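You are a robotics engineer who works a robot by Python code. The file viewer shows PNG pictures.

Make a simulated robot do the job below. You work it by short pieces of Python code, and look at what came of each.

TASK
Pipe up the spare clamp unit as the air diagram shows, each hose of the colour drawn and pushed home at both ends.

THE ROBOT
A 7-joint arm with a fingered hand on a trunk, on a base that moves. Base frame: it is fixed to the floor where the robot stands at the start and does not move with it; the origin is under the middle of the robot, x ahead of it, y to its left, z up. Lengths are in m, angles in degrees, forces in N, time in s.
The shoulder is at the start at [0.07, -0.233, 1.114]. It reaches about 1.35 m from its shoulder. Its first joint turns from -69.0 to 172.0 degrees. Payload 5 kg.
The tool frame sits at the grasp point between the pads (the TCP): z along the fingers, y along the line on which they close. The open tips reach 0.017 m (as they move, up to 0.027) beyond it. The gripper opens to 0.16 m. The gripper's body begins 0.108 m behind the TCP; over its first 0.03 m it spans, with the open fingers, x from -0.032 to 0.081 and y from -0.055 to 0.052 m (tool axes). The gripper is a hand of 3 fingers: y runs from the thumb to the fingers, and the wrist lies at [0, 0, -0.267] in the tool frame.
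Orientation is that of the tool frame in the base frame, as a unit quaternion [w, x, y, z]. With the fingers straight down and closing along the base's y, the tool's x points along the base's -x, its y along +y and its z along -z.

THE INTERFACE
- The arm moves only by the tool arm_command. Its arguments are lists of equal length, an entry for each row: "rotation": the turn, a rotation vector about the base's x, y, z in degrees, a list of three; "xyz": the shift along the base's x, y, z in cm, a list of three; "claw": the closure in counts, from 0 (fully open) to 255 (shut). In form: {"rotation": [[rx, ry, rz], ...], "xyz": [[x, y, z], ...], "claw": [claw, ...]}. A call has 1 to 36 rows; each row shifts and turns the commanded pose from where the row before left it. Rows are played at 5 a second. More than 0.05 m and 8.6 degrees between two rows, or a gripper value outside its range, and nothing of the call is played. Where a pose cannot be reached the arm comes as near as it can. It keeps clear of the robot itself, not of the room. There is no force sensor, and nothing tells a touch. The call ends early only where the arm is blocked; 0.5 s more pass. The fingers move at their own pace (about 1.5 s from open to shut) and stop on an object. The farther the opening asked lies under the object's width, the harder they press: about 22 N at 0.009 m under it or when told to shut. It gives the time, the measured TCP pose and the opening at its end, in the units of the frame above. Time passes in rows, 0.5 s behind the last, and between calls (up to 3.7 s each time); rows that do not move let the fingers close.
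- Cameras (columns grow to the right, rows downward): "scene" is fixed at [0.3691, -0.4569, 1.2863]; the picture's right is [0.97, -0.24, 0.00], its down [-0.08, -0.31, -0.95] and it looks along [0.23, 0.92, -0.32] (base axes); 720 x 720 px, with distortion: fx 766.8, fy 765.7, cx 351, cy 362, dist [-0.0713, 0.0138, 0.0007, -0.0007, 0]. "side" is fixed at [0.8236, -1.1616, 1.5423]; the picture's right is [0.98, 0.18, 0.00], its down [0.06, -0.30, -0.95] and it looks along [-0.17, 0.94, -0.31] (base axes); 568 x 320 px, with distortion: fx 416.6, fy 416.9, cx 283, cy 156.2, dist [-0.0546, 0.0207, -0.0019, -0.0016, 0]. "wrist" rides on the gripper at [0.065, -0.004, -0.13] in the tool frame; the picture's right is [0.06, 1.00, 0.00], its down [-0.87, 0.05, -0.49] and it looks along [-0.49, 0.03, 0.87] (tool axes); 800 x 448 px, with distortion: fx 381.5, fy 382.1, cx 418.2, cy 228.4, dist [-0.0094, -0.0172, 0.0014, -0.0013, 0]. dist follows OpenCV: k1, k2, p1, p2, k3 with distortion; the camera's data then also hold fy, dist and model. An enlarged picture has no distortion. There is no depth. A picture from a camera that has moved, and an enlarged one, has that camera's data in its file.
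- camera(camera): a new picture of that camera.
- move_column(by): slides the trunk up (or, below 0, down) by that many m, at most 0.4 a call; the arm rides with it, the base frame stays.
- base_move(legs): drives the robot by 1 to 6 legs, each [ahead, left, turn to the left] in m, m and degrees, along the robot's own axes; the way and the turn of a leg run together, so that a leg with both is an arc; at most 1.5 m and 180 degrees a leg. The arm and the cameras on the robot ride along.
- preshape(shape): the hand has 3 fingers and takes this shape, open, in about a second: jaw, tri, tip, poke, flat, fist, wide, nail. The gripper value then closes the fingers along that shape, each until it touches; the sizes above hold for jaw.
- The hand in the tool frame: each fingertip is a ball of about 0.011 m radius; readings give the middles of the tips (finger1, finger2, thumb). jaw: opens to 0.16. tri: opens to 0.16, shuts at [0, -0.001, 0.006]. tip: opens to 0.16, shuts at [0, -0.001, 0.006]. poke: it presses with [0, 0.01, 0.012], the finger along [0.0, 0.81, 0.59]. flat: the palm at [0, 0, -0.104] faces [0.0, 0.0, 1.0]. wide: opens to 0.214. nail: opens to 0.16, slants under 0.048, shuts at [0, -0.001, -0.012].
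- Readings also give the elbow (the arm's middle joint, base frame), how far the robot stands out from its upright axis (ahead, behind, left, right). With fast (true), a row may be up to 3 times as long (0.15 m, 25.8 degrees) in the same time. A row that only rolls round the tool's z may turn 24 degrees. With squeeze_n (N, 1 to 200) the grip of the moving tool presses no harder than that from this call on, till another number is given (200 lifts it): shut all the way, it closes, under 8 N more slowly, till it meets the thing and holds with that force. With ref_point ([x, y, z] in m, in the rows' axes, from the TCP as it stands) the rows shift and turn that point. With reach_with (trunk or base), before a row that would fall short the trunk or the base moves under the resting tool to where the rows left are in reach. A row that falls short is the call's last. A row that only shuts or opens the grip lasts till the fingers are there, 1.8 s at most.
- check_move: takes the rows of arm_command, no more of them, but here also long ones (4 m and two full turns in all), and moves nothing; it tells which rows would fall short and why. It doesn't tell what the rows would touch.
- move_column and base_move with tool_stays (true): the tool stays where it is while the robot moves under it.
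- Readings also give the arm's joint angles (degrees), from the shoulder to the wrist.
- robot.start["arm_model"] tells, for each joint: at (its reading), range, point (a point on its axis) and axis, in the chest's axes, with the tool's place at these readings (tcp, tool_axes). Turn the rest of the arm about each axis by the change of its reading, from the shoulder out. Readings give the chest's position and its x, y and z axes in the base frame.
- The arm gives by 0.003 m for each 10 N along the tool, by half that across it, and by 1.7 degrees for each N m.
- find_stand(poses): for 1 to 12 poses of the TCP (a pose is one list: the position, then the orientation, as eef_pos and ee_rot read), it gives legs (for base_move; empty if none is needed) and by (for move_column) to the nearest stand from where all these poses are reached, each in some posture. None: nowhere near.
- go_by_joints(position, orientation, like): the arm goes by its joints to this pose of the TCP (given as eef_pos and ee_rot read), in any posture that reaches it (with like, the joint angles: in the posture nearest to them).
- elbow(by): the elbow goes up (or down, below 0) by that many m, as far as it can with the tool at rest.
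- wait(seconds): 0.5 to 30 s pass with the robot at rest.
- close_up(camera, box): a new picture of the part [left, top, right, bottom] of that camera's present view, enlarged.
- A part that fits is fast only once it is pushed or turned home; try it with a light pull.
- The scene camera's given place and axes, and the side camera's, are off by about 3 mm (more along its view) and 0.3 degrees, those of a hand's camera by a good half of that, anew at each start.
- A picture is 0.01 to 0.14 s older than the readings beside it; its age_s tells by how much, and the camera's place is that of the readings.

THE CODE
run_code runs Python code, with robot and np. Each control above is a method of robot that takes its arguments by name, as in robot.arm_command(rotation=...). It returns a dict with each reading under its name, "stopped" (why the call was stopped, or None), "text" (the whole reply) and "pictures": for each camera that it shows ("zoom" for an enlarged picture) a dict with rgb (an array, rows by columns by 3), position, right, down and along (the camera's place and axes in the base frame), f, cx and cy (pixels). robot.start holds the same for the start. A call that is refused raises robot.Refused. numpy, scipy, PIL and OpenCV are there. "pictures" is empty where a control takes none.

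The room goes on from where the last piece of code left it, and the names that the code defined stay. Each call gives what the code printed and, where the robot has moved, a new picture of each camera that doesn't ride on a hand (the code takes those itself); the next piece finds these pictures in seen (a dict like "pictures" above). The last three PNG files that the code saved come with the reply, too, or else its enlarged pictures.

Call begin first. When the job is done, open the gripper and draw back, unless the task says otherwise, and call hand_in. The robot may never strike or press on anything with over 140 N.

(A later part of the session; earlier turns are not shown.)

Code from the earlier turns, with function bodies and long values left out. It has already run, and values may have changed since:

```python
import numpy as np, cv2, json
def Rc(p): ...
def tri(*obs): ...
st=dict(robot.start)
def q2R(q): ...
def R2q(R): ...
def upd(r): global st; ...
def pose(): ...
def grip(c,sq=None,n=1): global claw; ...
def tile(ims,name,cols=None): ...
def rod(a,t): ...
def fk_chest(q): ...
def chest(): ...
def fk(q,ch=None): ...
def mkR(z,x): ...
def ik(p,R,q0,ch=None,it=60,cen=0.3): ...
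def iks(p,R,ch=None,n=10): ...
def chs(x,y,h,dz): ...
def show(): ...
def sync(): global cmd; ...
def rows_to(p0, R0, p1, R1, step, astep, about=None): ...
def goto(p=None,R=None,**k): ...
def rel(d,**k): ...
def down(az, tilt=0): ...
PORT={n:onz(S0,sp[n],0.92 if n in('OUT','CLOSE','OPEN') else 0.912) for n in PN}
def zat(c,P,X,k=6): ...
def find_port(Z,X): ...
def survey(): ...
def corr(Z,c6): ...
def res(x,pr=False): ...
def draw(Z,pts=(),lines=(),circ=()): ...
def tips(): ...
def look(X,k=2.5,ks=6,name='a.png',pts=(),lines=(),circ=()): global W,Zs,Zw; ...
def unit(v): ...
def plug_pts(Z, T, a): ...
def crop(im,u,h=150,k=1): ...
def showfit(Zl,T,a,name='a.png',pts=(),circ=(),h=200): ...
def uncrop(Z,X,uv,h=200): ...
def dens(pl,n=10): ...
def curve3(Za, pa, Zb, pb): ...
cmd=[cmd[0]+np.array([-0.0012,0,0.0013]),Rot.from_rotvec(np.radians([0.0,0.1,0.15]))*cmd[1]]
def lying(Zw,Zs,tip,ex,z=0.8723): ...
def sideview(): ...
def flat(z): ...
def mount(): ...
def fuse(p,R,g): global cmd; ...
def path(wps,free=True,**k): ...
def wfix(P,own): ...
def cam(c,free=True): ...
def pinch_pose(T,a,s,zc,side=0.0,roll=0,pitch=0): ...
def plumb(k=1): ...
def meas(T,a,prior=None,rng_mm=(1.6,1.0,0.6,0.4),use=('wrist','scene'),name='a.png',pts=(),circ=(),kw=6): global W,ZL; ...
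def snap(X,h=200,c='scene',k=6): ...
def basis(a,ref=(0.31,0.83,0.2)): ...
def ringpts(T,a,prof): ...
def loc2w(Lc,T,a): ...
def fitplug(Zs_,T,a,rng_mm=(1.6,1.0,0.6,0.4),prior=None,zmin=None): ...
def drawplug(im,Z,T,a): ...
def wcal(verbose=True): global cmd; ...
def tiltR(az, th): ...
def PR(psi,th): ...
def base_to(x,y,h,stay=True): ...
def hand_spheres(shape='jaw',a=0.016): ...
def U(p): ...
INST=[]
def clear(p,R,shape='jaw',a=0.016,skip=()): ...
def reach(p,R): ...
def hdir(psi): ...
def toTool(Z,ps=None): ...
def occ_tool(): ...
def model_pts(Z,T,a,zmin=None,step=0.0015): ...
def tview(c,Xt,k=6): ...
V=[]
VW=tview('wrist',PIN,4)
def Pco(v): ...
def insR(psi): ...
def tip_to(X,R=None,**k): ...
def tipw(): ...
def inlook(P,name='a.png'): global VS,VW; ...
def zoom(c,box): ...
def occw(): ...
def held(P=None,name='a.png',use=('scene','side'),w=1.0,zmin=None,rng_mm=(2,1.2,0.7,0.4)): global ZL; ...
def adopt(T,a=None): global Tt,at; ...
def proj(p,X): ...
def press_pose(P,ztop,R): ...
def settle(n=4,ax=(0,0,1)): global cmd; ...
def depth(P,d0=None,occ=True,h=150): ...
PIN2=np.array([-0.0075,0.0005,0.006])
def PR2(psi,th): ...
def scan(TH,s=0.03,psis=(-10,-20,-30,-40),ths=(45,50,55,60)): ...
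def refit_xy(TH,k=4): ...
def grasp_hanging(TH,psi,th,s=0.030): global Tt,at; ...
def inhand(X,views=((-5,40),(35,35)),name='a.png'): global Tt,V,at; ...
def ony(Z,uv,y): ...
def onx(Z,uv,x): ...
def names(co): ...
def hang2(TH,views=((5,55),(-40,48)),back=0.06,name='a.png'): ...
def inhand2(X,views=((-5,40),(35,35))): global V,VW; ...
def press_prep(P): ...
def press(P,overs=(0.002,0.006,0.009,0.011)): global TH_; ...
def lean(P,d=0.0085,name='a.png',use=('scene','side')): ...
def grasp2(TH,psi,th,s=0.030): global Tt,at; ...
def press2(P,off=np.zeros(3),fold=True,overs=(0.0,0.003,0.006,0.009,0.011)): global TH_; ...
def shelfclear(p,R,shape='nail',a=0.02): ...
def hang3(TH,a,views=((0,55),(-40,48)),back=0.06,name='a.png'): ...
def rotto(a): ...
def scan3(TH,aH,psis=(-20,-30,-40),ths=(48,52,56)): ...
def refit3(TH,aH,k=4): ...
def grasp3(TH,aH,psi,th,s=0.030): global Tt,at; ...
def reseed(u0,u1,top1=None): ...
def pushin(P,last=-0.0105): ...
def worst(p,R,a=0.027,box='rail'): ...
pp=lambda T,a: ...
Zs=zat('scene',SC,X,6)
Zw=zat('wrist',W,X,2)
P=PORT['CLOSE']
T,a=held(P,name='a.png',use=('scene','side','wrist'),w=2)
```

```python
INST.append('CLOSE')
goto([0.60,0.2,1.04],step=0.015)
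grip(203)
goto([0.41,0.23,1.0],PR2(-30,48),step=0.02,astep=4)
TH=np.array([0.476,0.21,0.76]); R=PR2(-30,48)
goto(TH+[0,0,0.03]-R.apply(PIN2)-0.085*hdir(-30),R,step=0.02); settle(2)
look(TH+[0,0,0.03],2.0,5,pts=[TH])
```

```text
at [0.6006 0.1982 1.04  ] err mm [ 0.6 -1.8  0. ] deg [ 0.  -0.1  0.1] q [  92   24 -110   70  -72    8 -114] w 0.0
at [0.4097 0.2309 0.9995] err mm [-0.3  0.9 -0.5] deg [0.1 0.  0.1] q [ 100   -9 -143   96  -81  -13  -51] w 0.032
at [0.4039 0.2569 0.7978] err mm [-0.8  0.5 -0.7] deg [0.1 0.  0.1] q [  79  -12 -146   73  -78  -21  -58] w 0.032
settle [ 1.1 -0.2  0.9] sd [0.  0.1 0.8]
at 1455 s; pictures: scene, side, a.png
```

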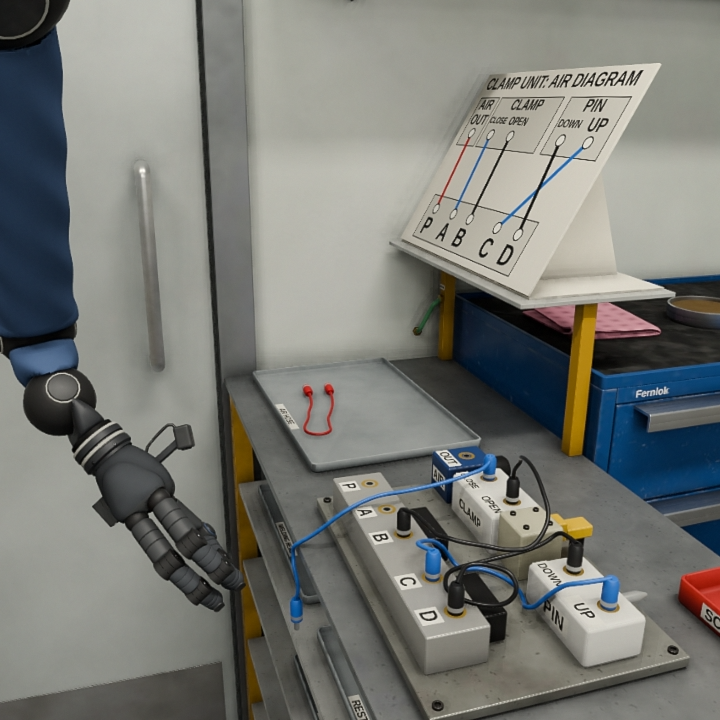

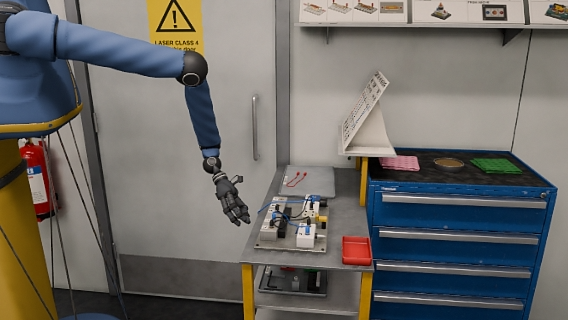

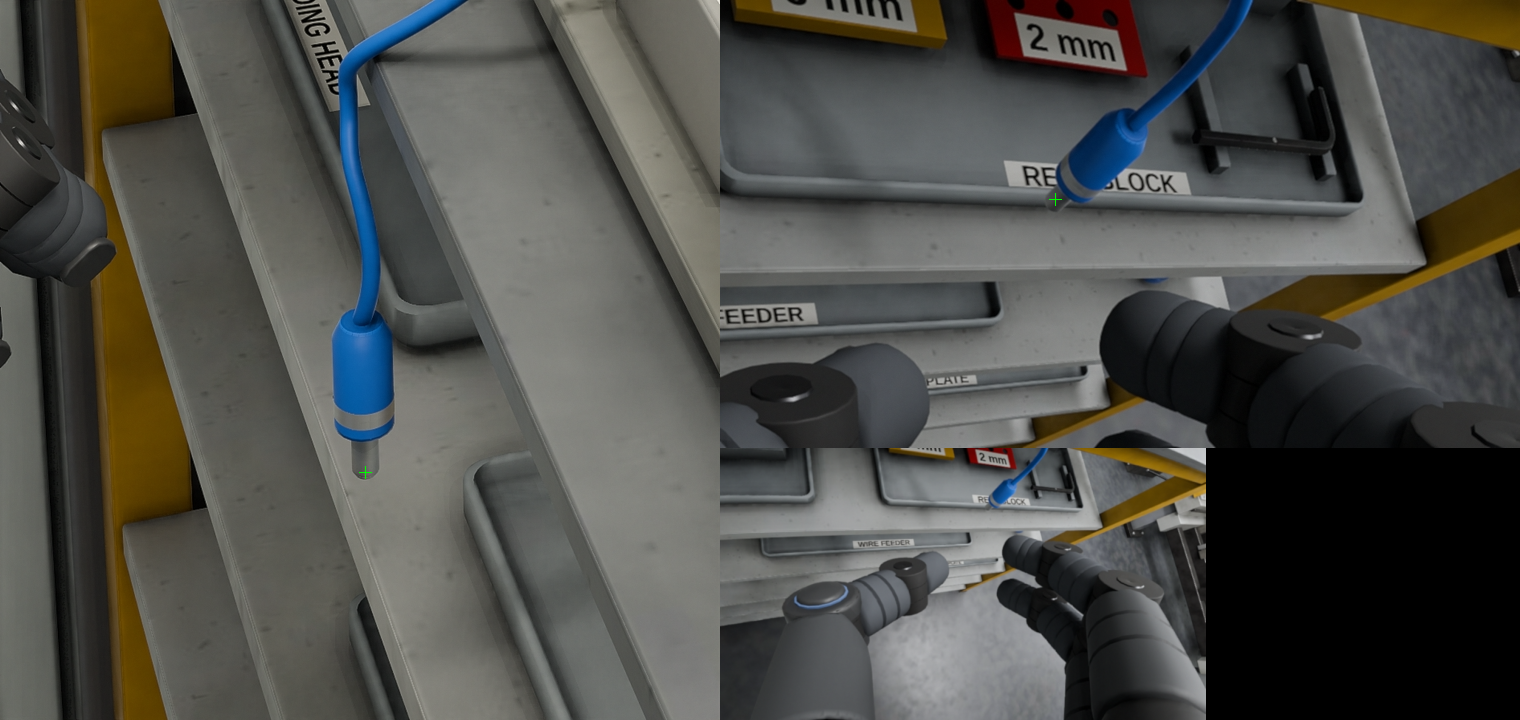

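```python
TH,e=tri((Zs,(366,473)),(Zw,(1054-720,204))); print(TH,e)
TH,aH=hang3(TH,np.array([0,0,1.]),back=0.065)
scan(TH+aH*0.03-[0,0,0.03],psis=(-36,-40,-44),ths=(47,50,53,56))
```

```text
[0.4756 0.2102 0.7593] [0.0006 0.0006]
settle [-0.9  0.1 -0.2] sd [0.5 0.7 1. ]
settle [-0.3  0.5 -0.7] sd [0.3 0.7 0.8]
hang [0.4746 0.2106 0.7575] [-0.0049  0.0035  1.    ] moved [-1.   0.4 -1.8]
-36 ['47:rail -2 ok', '50:rail -1 ok', '53:rail -1 ok', '56:rail 0 ok']
-40 ['47:rail -0 ok', '50:rail 0 ok', '53:rail 1 ok', '56:rail 2 ok']
-44 ['47:rail -2 ok', '50:rail 1 ok', '53:rail 2 ok', '56:rail 3 ok']
at 1463 s; pictures: scene, side, a.png
```

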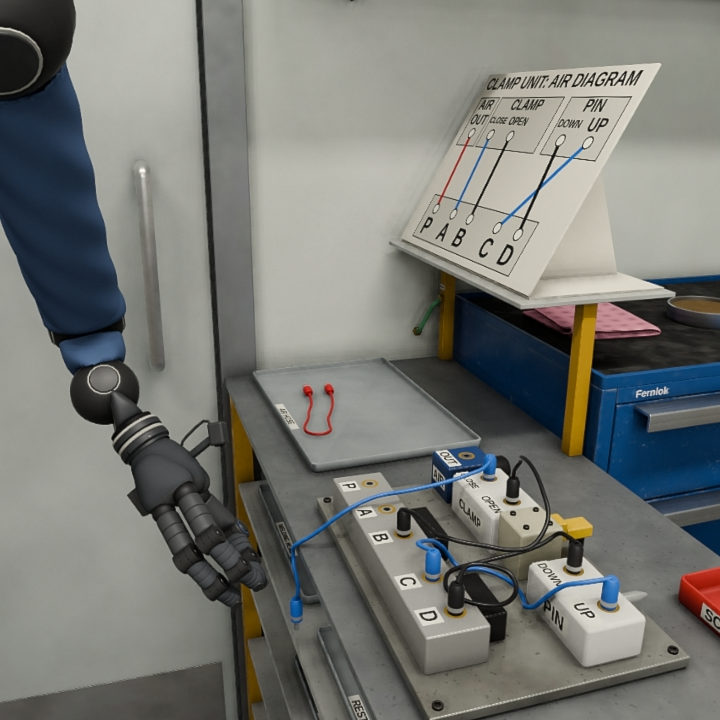

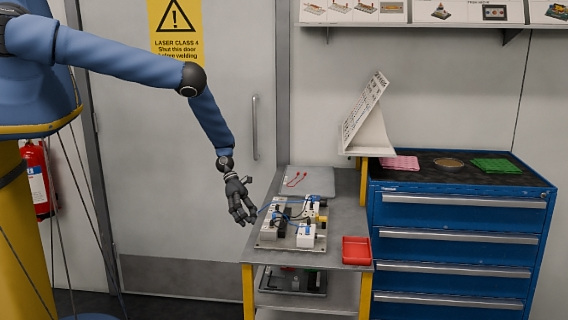

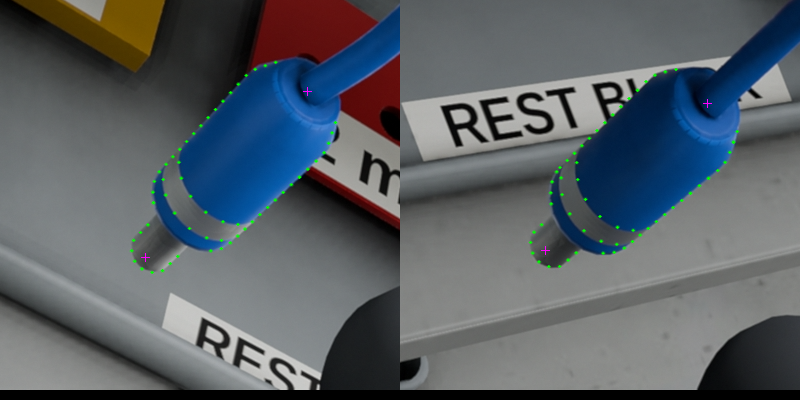

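```python
wp=grasp3(TH+[0,0,0.0005],aH,-43,52)
```

```text
at [0.4435 0.2421 0.7964] err mm [ 0.6  0.5 -0.1] deg [0.5 0.1 0.1] q [  75  -13 -144   58  -84  -15  -59] w 0.032
settle [-0.3 -1.8  0.1] sd [0.3 0.1 0.5]
refit [-0.1 -0.4 -0. ] [-0.    0.01  1.  ]
at [0.4768 0.215  0.7966] err mm [0.4 1.7 0.2] deg [ 0.  -0.1 -0.2] q [  76  -10 -145   58  -82  -15  -61] w 0.032
pose err [0.2 1.6 0.1]
refit [-0.3 -1.1 -0.1] [-0.01  0.01  1.  ]
at [0.4784 0.2147 0.7958] err mm [ 1.7  1.8 -0.6] deg [-0.1 -0.  -0. ] q [  76  -10 -145   58  -82  -15  -61] w 0.032
[[0.0154, 0.0069, 0.0083], [-0.0152, 0.015, 0.007], [0.0004, -0.017, 0.0054]]
[[0.0156, 0.0005, 0.0037], [-0.0151, 0.0136, 0.007], [0.0003, -0.0122, 0.0028]]
[('rail', np.float64(8.2)), ('rail', np.float64(12.3)), ('top', np.float64(13.4)), ('top', np.float64(34.6))]
at [0.4512 0.2186 0.8106] err mm [ 1.5  2.7 -1.8] deg [0.1 0.  0. ] q [  77  -10 -144   63  -84  -16  -57] w 0.0
[[0.015, 0.0, 0.0039], [-0.0151, 0.0136, 0.007], [0.0003, -0.0122, 0.0028]]
at 1474 s; pictures: scene, side, a.png
```

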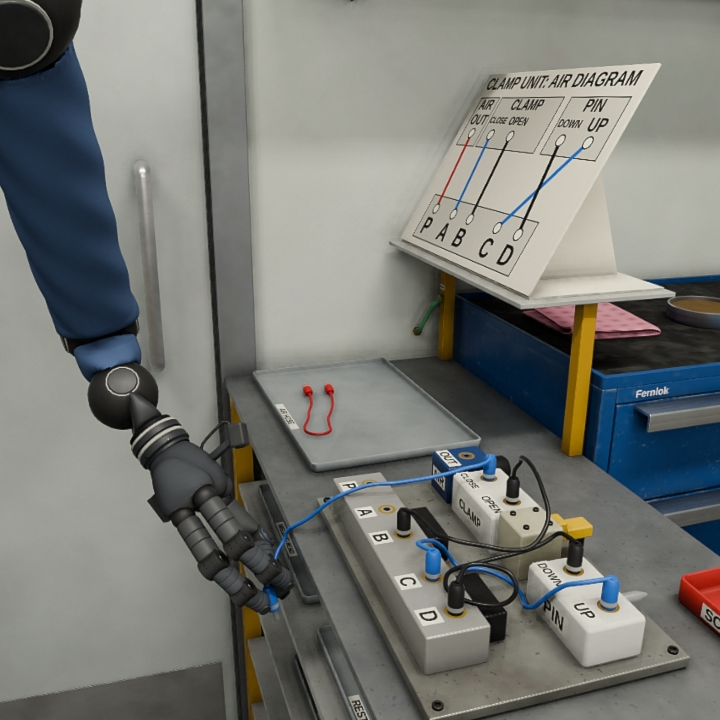

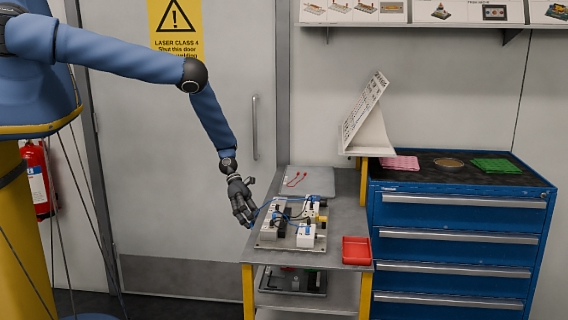

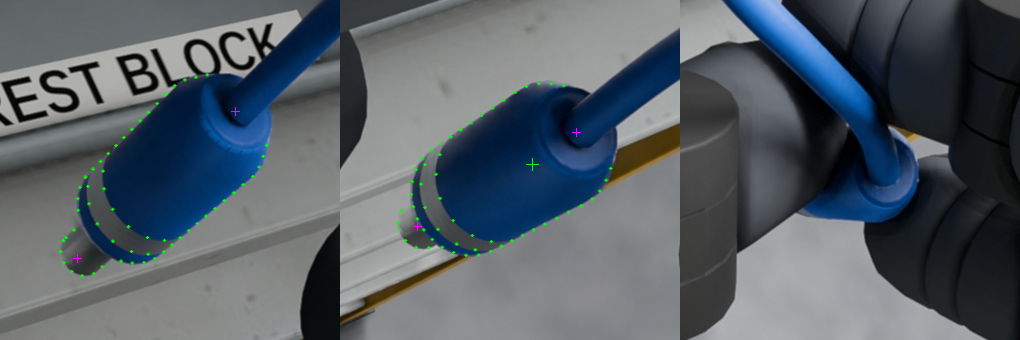

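```python
path([(wp[2]+[0.003,0,0],None),(wp[3]+[0.006,0,0],None)],step=0.008); tip_to([0.49,0.20,0.95]); T,a=inhand2([0.52,0.19,1.0]); print(T,a)
```

```text
at [0.4465 0.2174 0.896 ] err mm [-0.2  1.5 -0.4] deg [-0.4  0.3 -0.6] q [  87  -11 -146   75  -84   -9  -52] w 0.0
at [0.488  0.2075 0.9847] err mm [-0.   1.7 -0.5] deg [-0.2  0.2 -0.4] q [  96   -8 -145   81  -84   -6  -55] w 0.0
settle [-0.5 -0.2 -0.4] sd [0.1 0.5 0.5]
settle [-0.9  1.  -0.1] sd [0.4 0.4 0.3]
shift [-2.1 -2.1 -0.8] turn 7.0 s 0.0287 tilt 49.7
[-0.0236 -0.0131  0.0255] [ 0.5822  0.4923 -0.6471]
at 1488 s; pictures: scene, side, b.png, a.png
```

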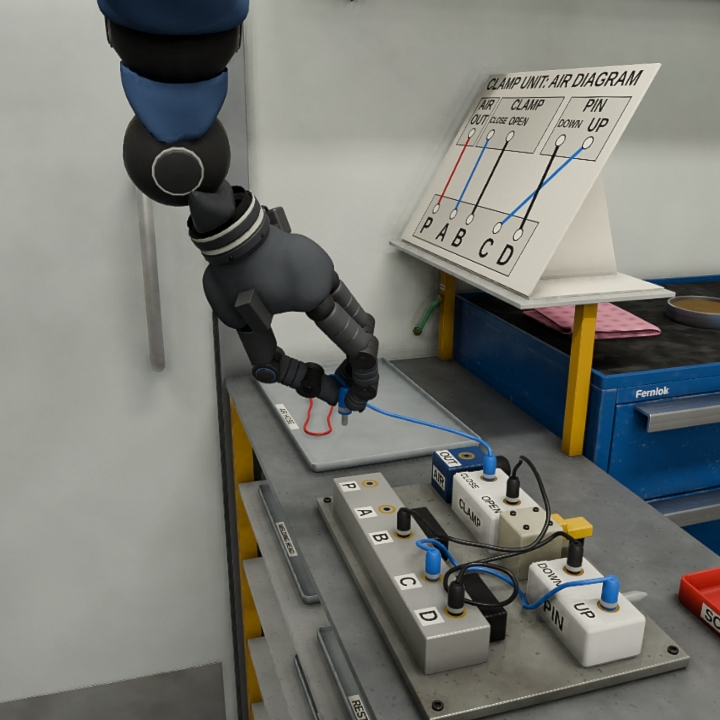

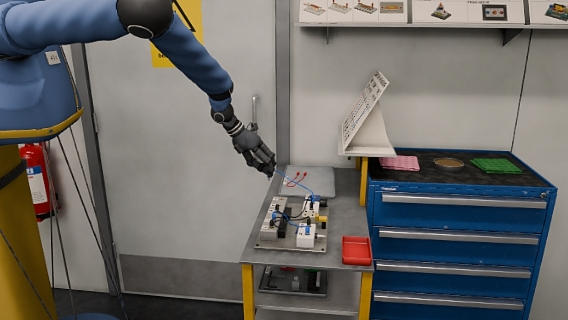

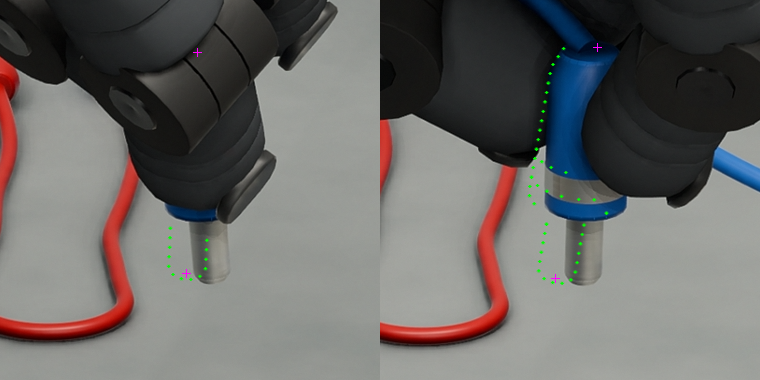

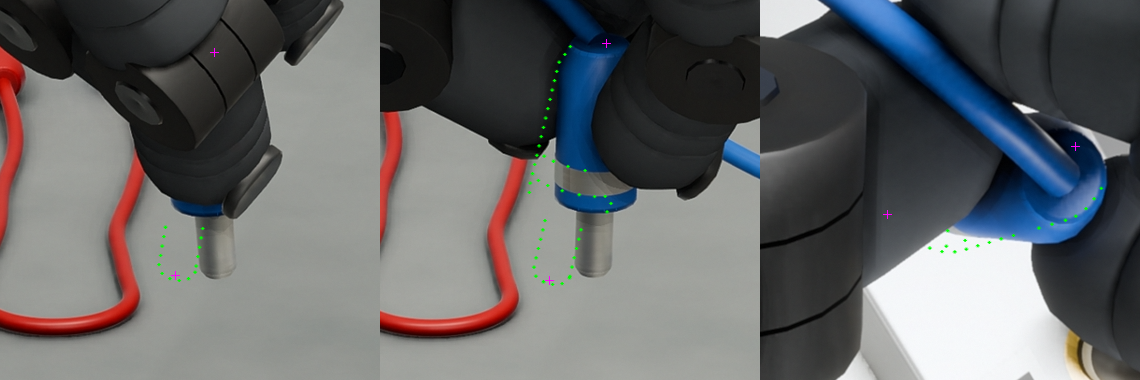

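```python
T,a=reseed((211,278),(584,279))
```

```text
[-0.0205 -0.0073  0.0287] [0.0002 0.0002]
[-0.0202 -0.008   0.0294] [ 0.4215  0.3869 -0.8202] [ 0.4604  0.3372 -0.8212] s 0.0278 tilt 34.9
at 1488 s; pictures: a.png
```

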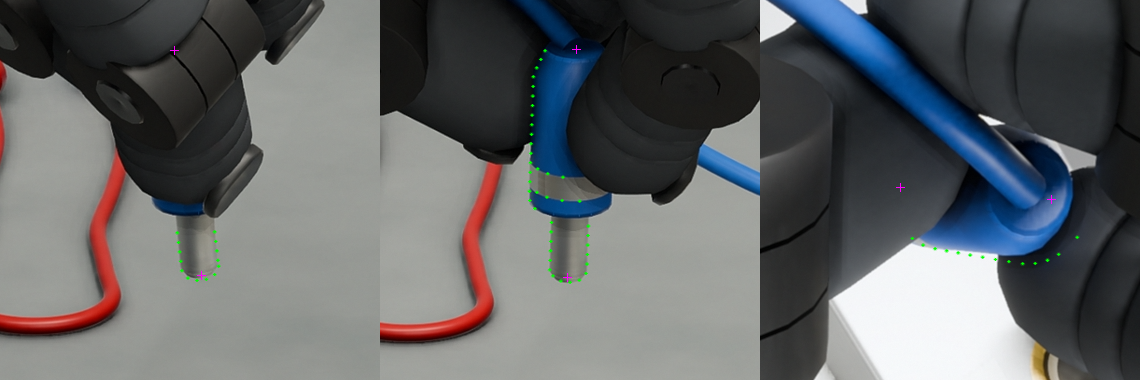

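```python
c0=T+a*0.015
top,e=tri((V[1],uncrop(V[1],c0,(574-380,49),h=190)),(VW,uncrop(VW,c0,(1034-760,188),h=190))); print(top,e,np.linalg.norm(top-T))
ag=unit(top-T); print(ag)
T2,a2=fitplug(V+[VW],T,ag,rng_mm=(1,0.7,0.4),prior=lambda T,a:np.tile((a-ag)*0.3,2))
print(T2,a2,np.degrees(np.arccos(a2@a)))
showfit(V+[VW],T2,a2,'a.png',h=190,pts=[T2+a2*0.0392])
```

```text
[-0.0028  0.0059 -0.0019] [0.0004 0.0004] 0.03841308230743908
[ 0.4521  0.3612 -0.8156]
[-0.0203 -0.008   0.0295] [ 0.4428  0.3789 -0.8126] 1.376727035286207
at 1488 s; pictures: a.png
```

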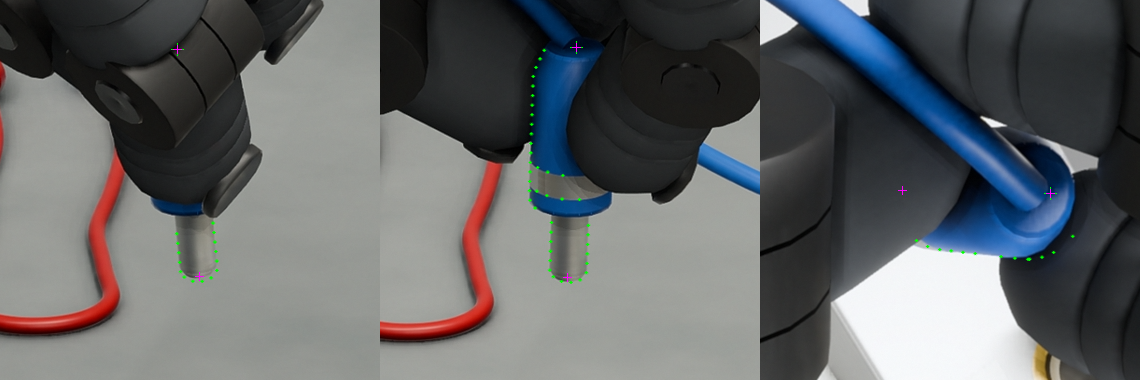

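```python
Tt,at=T2,a2
P=np.array(PORT['A'])
for psi in (-20,-10,0,5,10,20,30):
    R=insR(psi); p=P+[0,0,-0.0085]-R.apply(Tt); print(psi,clear(p,R,a=0.002),reach(p,R))
```

```text
-20 {'manifold': np.float64(5.7), 'B': np.float64(14.2), 'plate': np.float64(45.2)} True
-10 {'manifold': np.float64(5.7), 'B': np.float64(11.7), 'plate': np.float64(45.2)} True
0 {'manifold': np.float64(5.7), 'B': np.float64(9.8), 'plate': np.float64(45.2)} True
5 {'manifold': np.float64(5.7), 'B': np.float64(9.2), 'plate': np.float64(45.2)} True
10 {'manifold': np.float64(5.7), 'B': np.float64(8.8), 'plate': np.float64(45.2)} True
20 {'manifold': np.float64(5.7), 'B': np.float64(8.8), 'plate': np.float64(45.2)} True
30 {'manifold': np.float64(5.7), 'B': np.float64(9.8), 'plate': np.float64(45.2)} True
at 1488 s; pictures: scene, side
```

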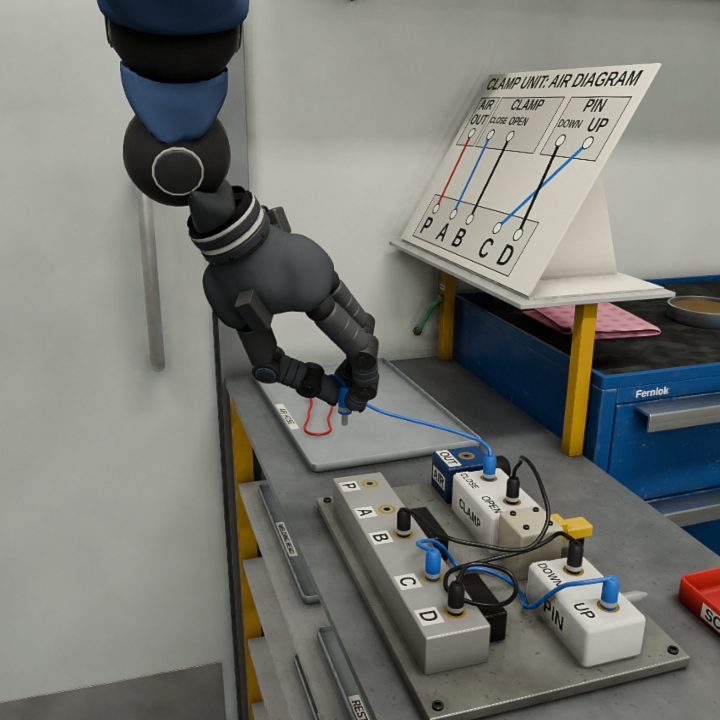

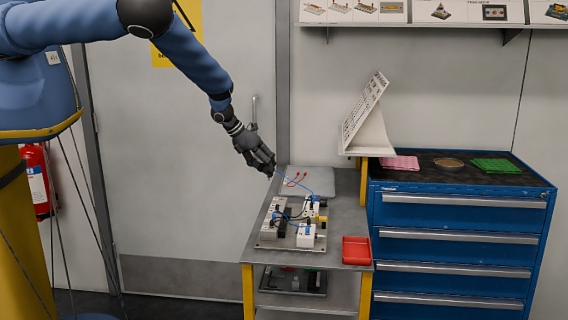

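```python
R=insR(3)
tip_to([0.55,0.18,0.96],R,step=0.01,astep=3); tip_to(P+[0,0,.015],R,step=0.008); tip_to(P+[0,0,.005],R,step=0.004); settle(2); T,a=held(P,use=('scene','side','wrist'),w=2)
```

```text
at [0.549  0.1876 0.9959] err mm [-0.2  0.5 -0.1] deg [-0.1 -0.1  0.2] q [  95   28 -125  101  -56  -38 -134] w 0.0
at [0.5641 0.185  0.9603] err mm [ 1.8 -0.3 -1.1] deg [-0.2 -0.2  0.2] q [  92   28 -126   97  -52  -38 -138] w 0.0
at [0.562  0.1851 0.9514] err mm [-0.3 -0.2 -0. ] deg [-0.2 -0.2  0.2] q [  92   28 -126   97  -51  -38 -138] w 0.0
settle [ 0.1 -0.4  1.7] sd [0.9 0.1 0.8]
tip-pred [ 0.1 -0.3 -1.2] tip-port [ 0.2 -0.8  5.6] lean deg [0.  1.2]
at 1494 s; pictures: scene, side, a.png
```

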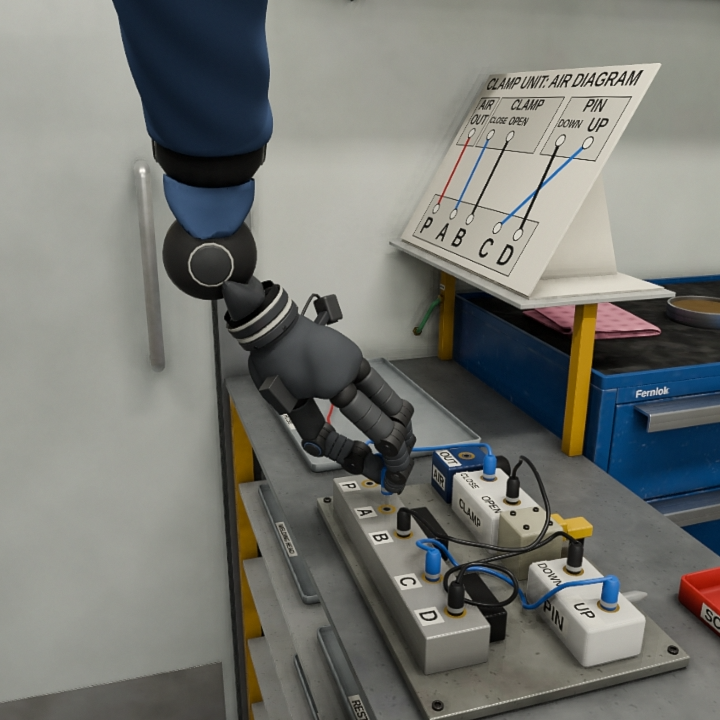

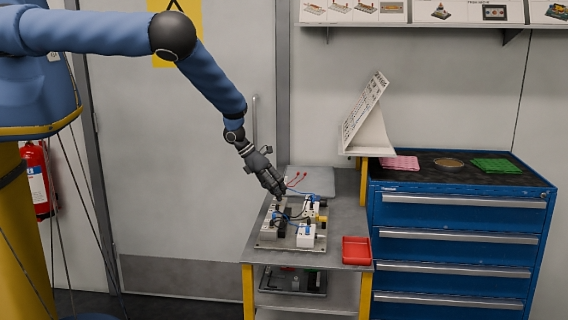

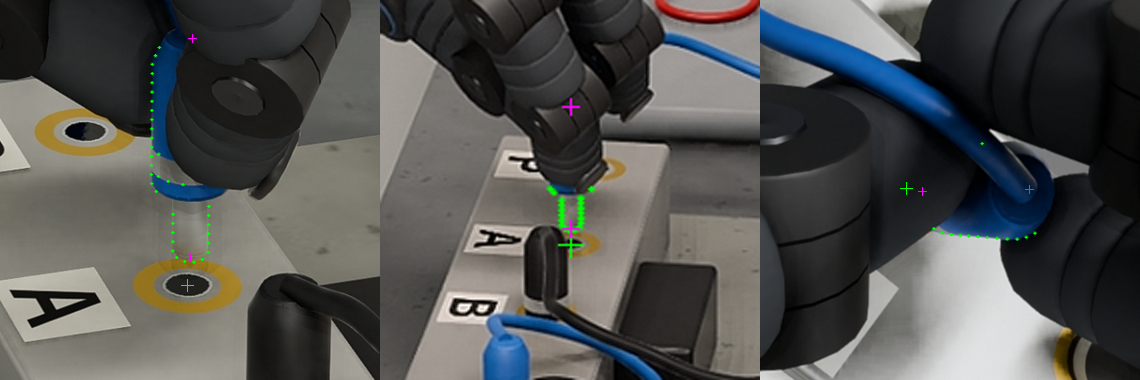

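```python
adopt(T); tip_to(P+[0,0,.002],R,free=False); settle(3); T,a=held(P,use=('scene','side','wrist'),w=2,name='b.png')
if np.linalg.norm((T-P)[:2])<0.0016:
    adopt(T); d=pushin(P)
```

```text
at [0.5619 0.187  0.9478] err mm [-0.3  1.4 -1.8] deg [-0.1  0.  -0.3] q [  91   28 -126   96  -51  -38 -138] w 0.0
settle [-0.1  1.2 -2. ] sd [0.3 0.1 0.3]
tip-pred [ 0.2 -0.2  1. ] tip-port [-0.   0.9  1.6] lean deg [0.2 1.2]
at [0.5623 0.1866 0.9473] err mm [0.2 0.7 0.4] deg [-0.   0.  -0.1] q [  91   28 -126   96  -51  -38 -138] w 0.0
at [0.5628 0.1856 0.9431] err mm [ 0.7 -0.3  0.5] deg [-0.   0.  -0.1] q [  91   28 -126   96  -51  -38 -138] w 0.0
depth 3.0 (score 5.8)
at [0.5619 0.1858 0.938 ] err mm [-0.2 -0.1  1.9] deg [-0.   0.  -0.1] q [  91   27 -126   96  -50  -39 -138] w 0.0
depth 7.2 (score 4.0)
[[0.015, -0.0012, 0.0029], [-0.0145, 0.014, 0.007], [-0.0008, -0.0117, 0.004]]
at 1498 s; pictures: scene, side, b.png, a.png
```

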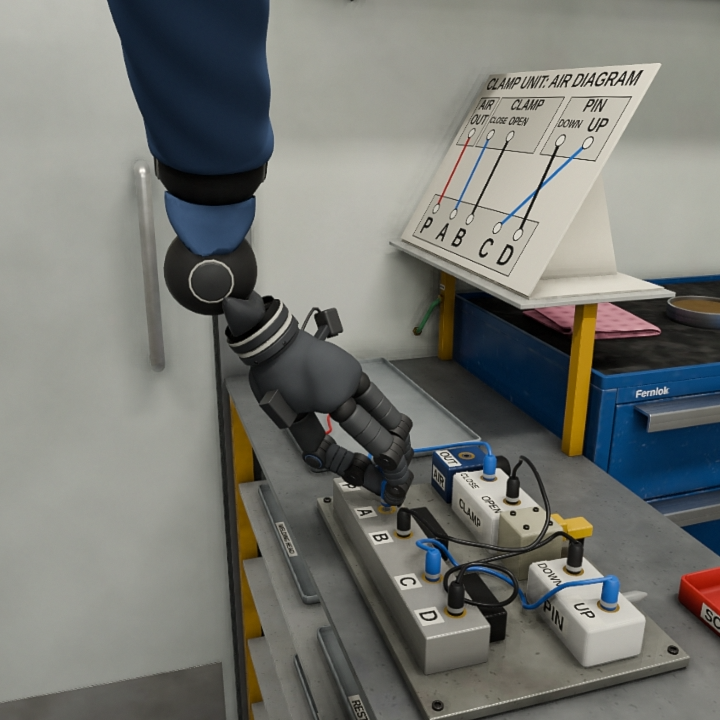

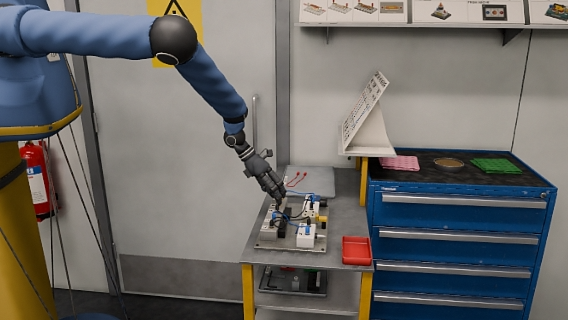

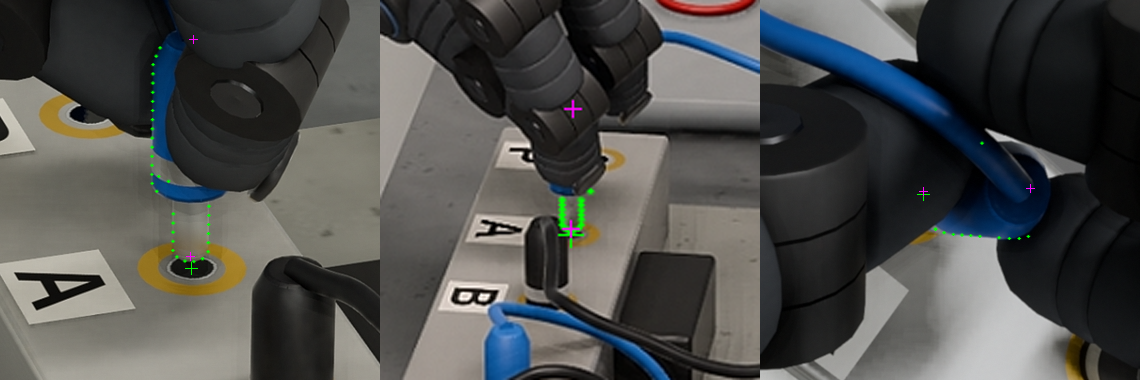

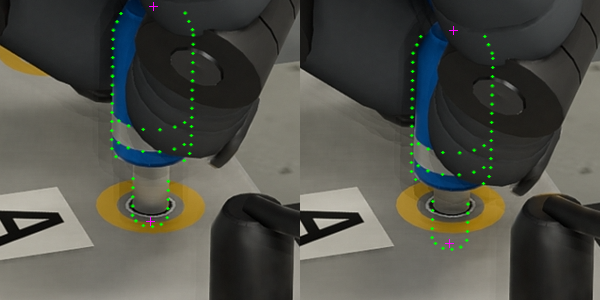

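```python
tip_to(P+[0,0,-.0085],free=False); grip(238); grip(226); rel([0,0,0.002],free=False); grip(216)
d,im=depth(P); look(P+[0,0,0.03],k=1.5,ks=4)
```

```text
at [0.5623 0.1856 0.9383] err mm [ 0.2 -0.3  0.2] deg [ 0.  -0.1  0. ] q [  91   27 -126   96  -50  -38 -138] w 0.0
at [0.5625 0.185  0.9408] err mm [ 0.4 -0.9  0.7] deg [ 0.  -0.1  0. ] q [  91   27 -126   96  -50  -38 -138] w 0.0175
depth 6.5 (score 13.9)
at 1502 s; pictures: scene, side, a.png
```

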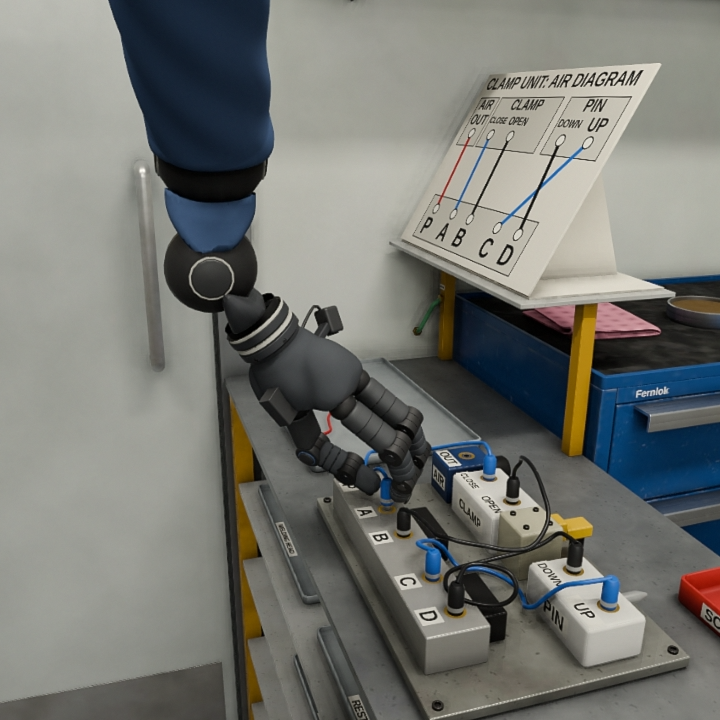

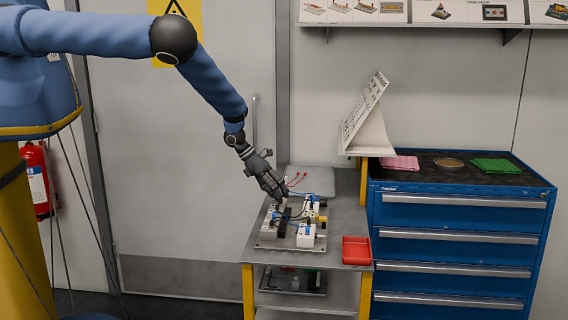

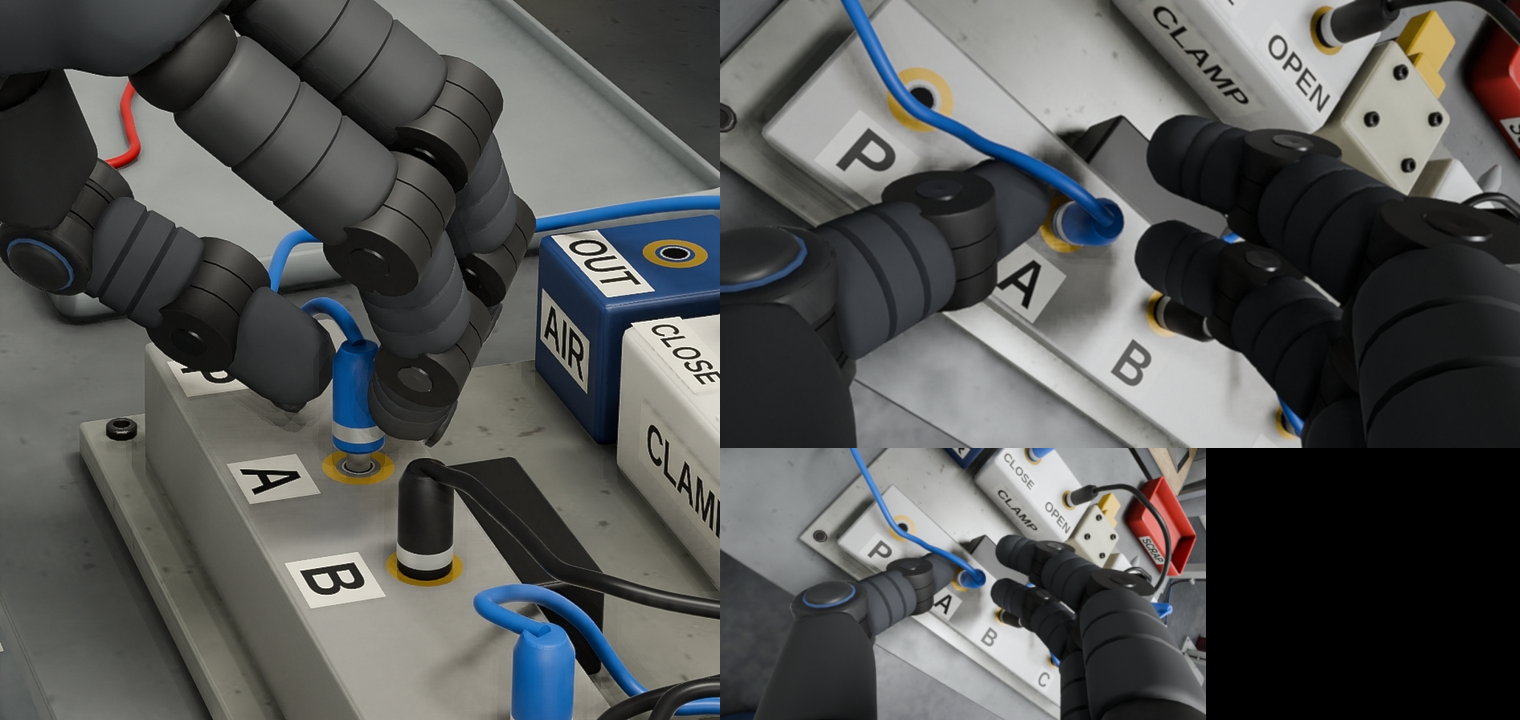

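```python
for t in st['fingertips']: print(np.round((cmd[0]+cmd[1].apply(t)-P)*1000,1))
print(cmd[1].as_matrix().round(2))
```

```text
[23.2  0.6 40.7]
[  5.8 -19.1  27.3]
[-12.   24.8  16.4]
[[ 0.59  0.56  0.58]
 [ 0.68 -0.73  0.03]
 [ 0.44  0.38 -0.81]]
at 1502 s; pictures: none, as the robot has not moved
```

```python
p0=cmd[0].copy()
path([(p0+np.array(d),None) for d in [(-0.010,-0.001,0.010),(-0.022,-0.004,0.024),(-0.034,-0.012,0.05),(-0.045,-0.02,0.10)]],step=0.005)
d,im=depth(P); look(np.array([0.61,0.25,0.93]),k=1.0,ks=3.3)
```

```text
at [0.5183 0.1647 1.0402] err mm [ 1.5 -1.  -0.1] deg [0.1 0.1 0.2] q [  97   31 -123  108  -61  -39 -130] w 0.0234
depth 6.5 (score 12.6)
at 1507 s; pictures: scene, side, a.png
```

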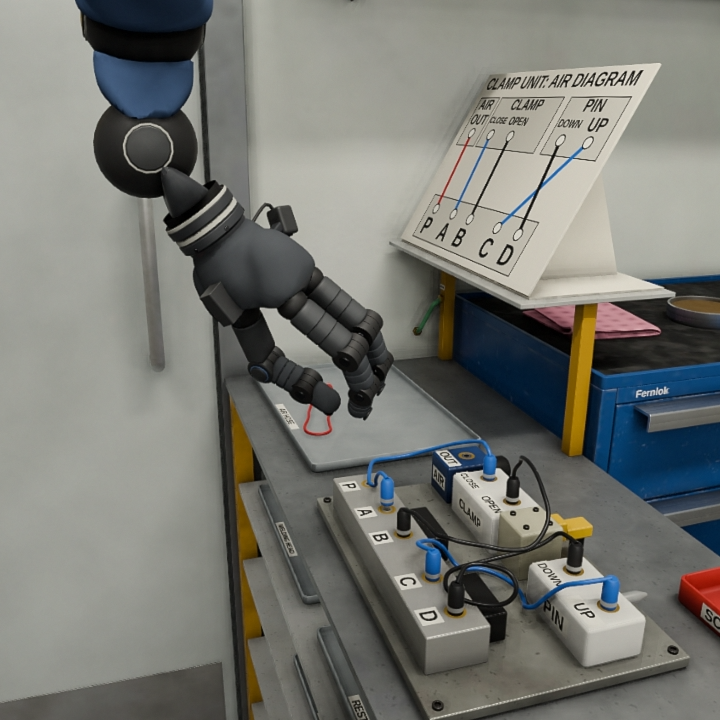

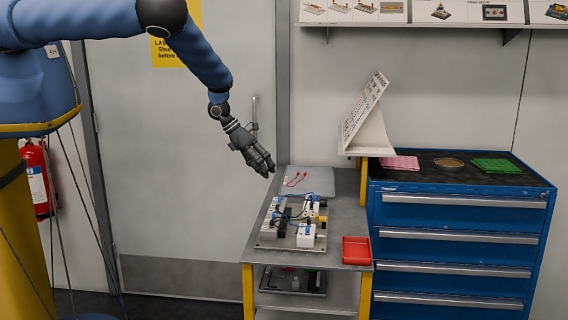

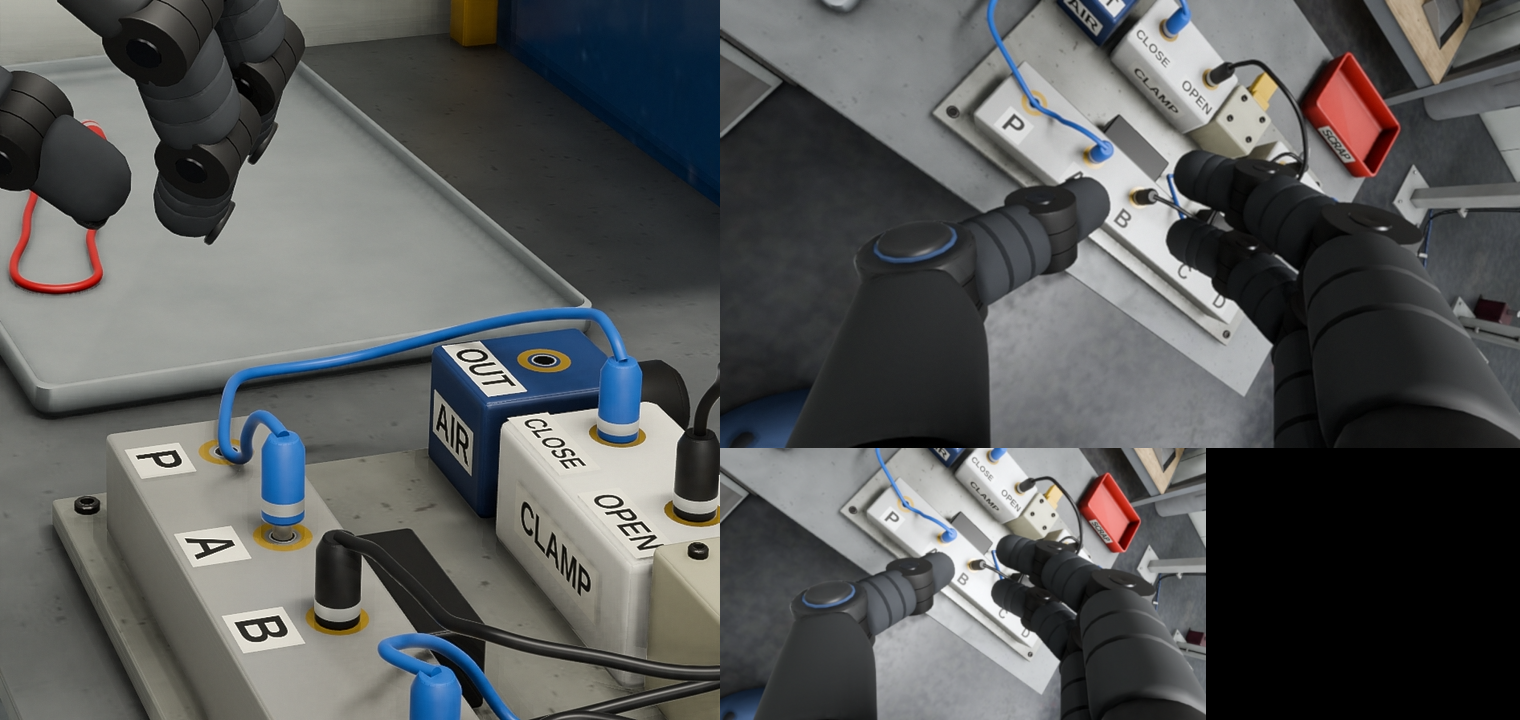

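```python
press_prep(P); d=press2(P)
```

```text
at [0.5634 0.1743 0.9744] err mm [0.3 0.6 0.3] deg [0.1 0.1 0.1] q [  88   28 -111   75  -68    3 -112] w 0.0
settle [ 0.2 -0.5  0.3] sd [0.2 0.9 0.5]
[[0.0151, 0.0044, 0.0043], [-0.0141, 0.0046, 0.0051], [-0.0003, -0.004, 0.0035]]
lean [-0.7  1.7] depth 7.0 top off [-0.3  1. ]
at [0.5641 0.1752 0.9569] err mm [0.7 1.  2.8] deg [ 0.1  0.  -0. ] q [  86   27 -111   74  -67    3 -112] w 0.0
depth 7.4 (score 13.9)
lean [-0.8  0.6] depth 7.5 top off [-0.5  0.4]
at [0.5641 0.1745 0.9558] err mm [0.7 0.3 4.7] deg [ 0.1  0.  -0. ] q [  86   27 -111   74  -67    3 -112] w 0.0
depth 8.6 (score 14.0)
lean [-0.8  0.5] depth 8.7 top off [-0.5  0.3]
at [0.564  0.1744 0.9533] err mm [0.6 0.2 5.2] deg [ 0.2  0.  -0.2] q [  86   27 -112   74  -66    3 -112] w 0.0
depth 11.4 (score 14.6)
lean [-0.9  0.5] depth 11.8 top off [-0.5  0.3]
at [0.5639 0.1745 0.9504] err mm [0.5 0.3 5.3] deg [ 0.2  0.  -0.2] q [  86   27 -112   73  -66    3 -113] w 0.0
depth 13.7 (score 14.5)
at [0.564  0.1748 0.9501] err mm [0.6 0.6 6.5] deg [ 0.2 -0.1 -0.2] q [  86   27 -112   73  -66    3 -113] w 0.0
at [0.5642 0.1741 0.9949] err mm [ 0.8 -0.1  0.8] deg [ 0.1  0.  -0.2] q [  89   28 -110   76  -69    4 -111] w 0.0
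depth 13.7 (score 14.6)
at 1527 s; pictures: scene, side, b.png
```

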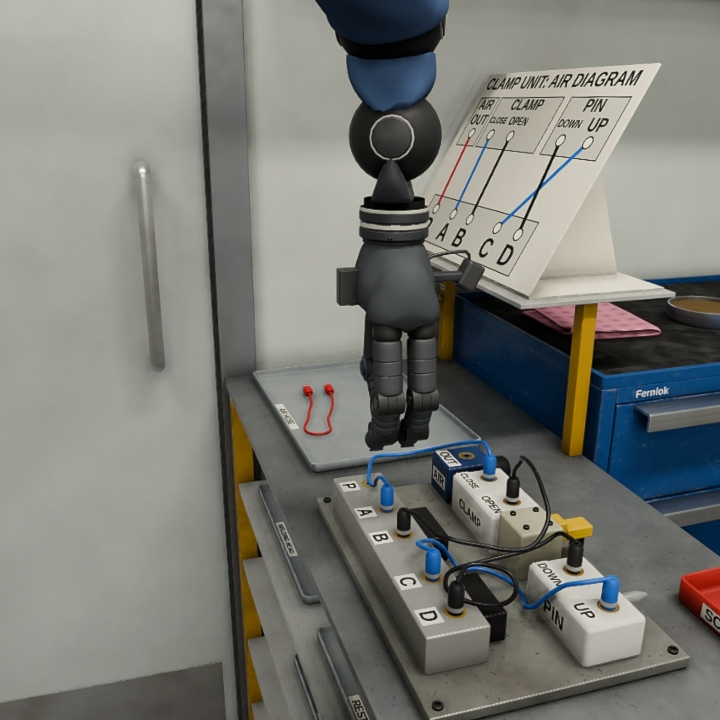

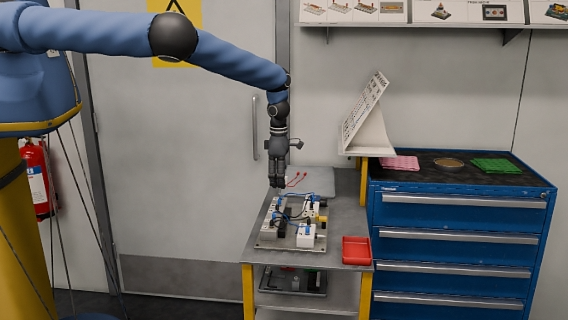

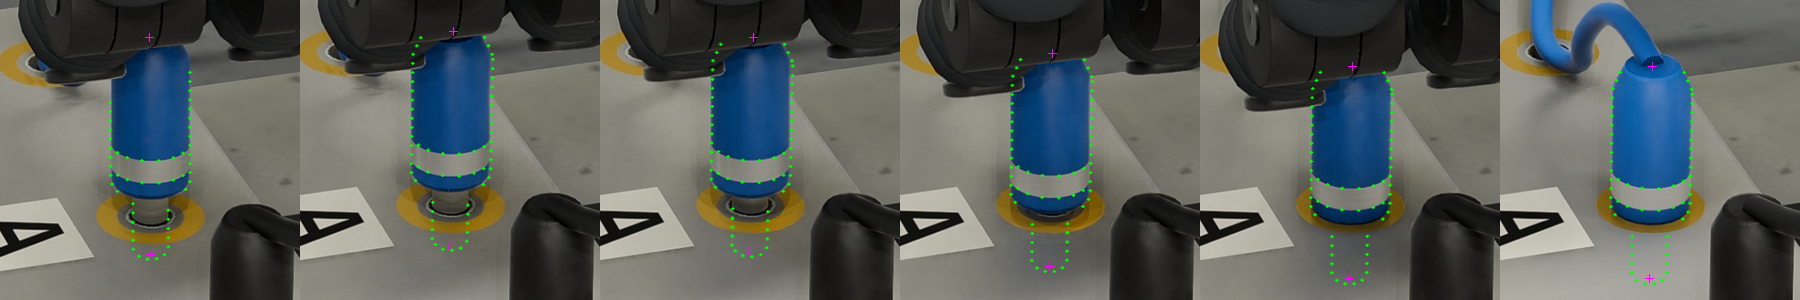

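```python
INST.append('A')
goto([0.585,0.20,1.06],down(0),step=0.015)
upd(robot.preshape(shape='nail')); grip(190)
goto([0.61,0.265,1.06],down(0),step=0.015); settle(2)
print(shelfclear(cmd[0],cmd[1]))
look(np.array([0.615,0.26,0.93]),k=1.0,ks=3.3)
```

```text
at [0.585  0.2    1.0592] err mm [ 0.   0.  -0.8] deg [ 0.  -0.1 -0.1] q [  92   25 -110   72  -72    7 -112] w 0.0
at [0.61   0.2664 1.0606] err mm [0.  1.4 0.6] deg [-0.  -0.1  0. ] q [  92   17 -113   61  -71   12 -114] w 0.0411
settle [-0.  -1.5  0.6] sd [0.3 0.3 1.1]
(75.2, 395.0)
at 1538 s; pictures: scene, side, a.png
```

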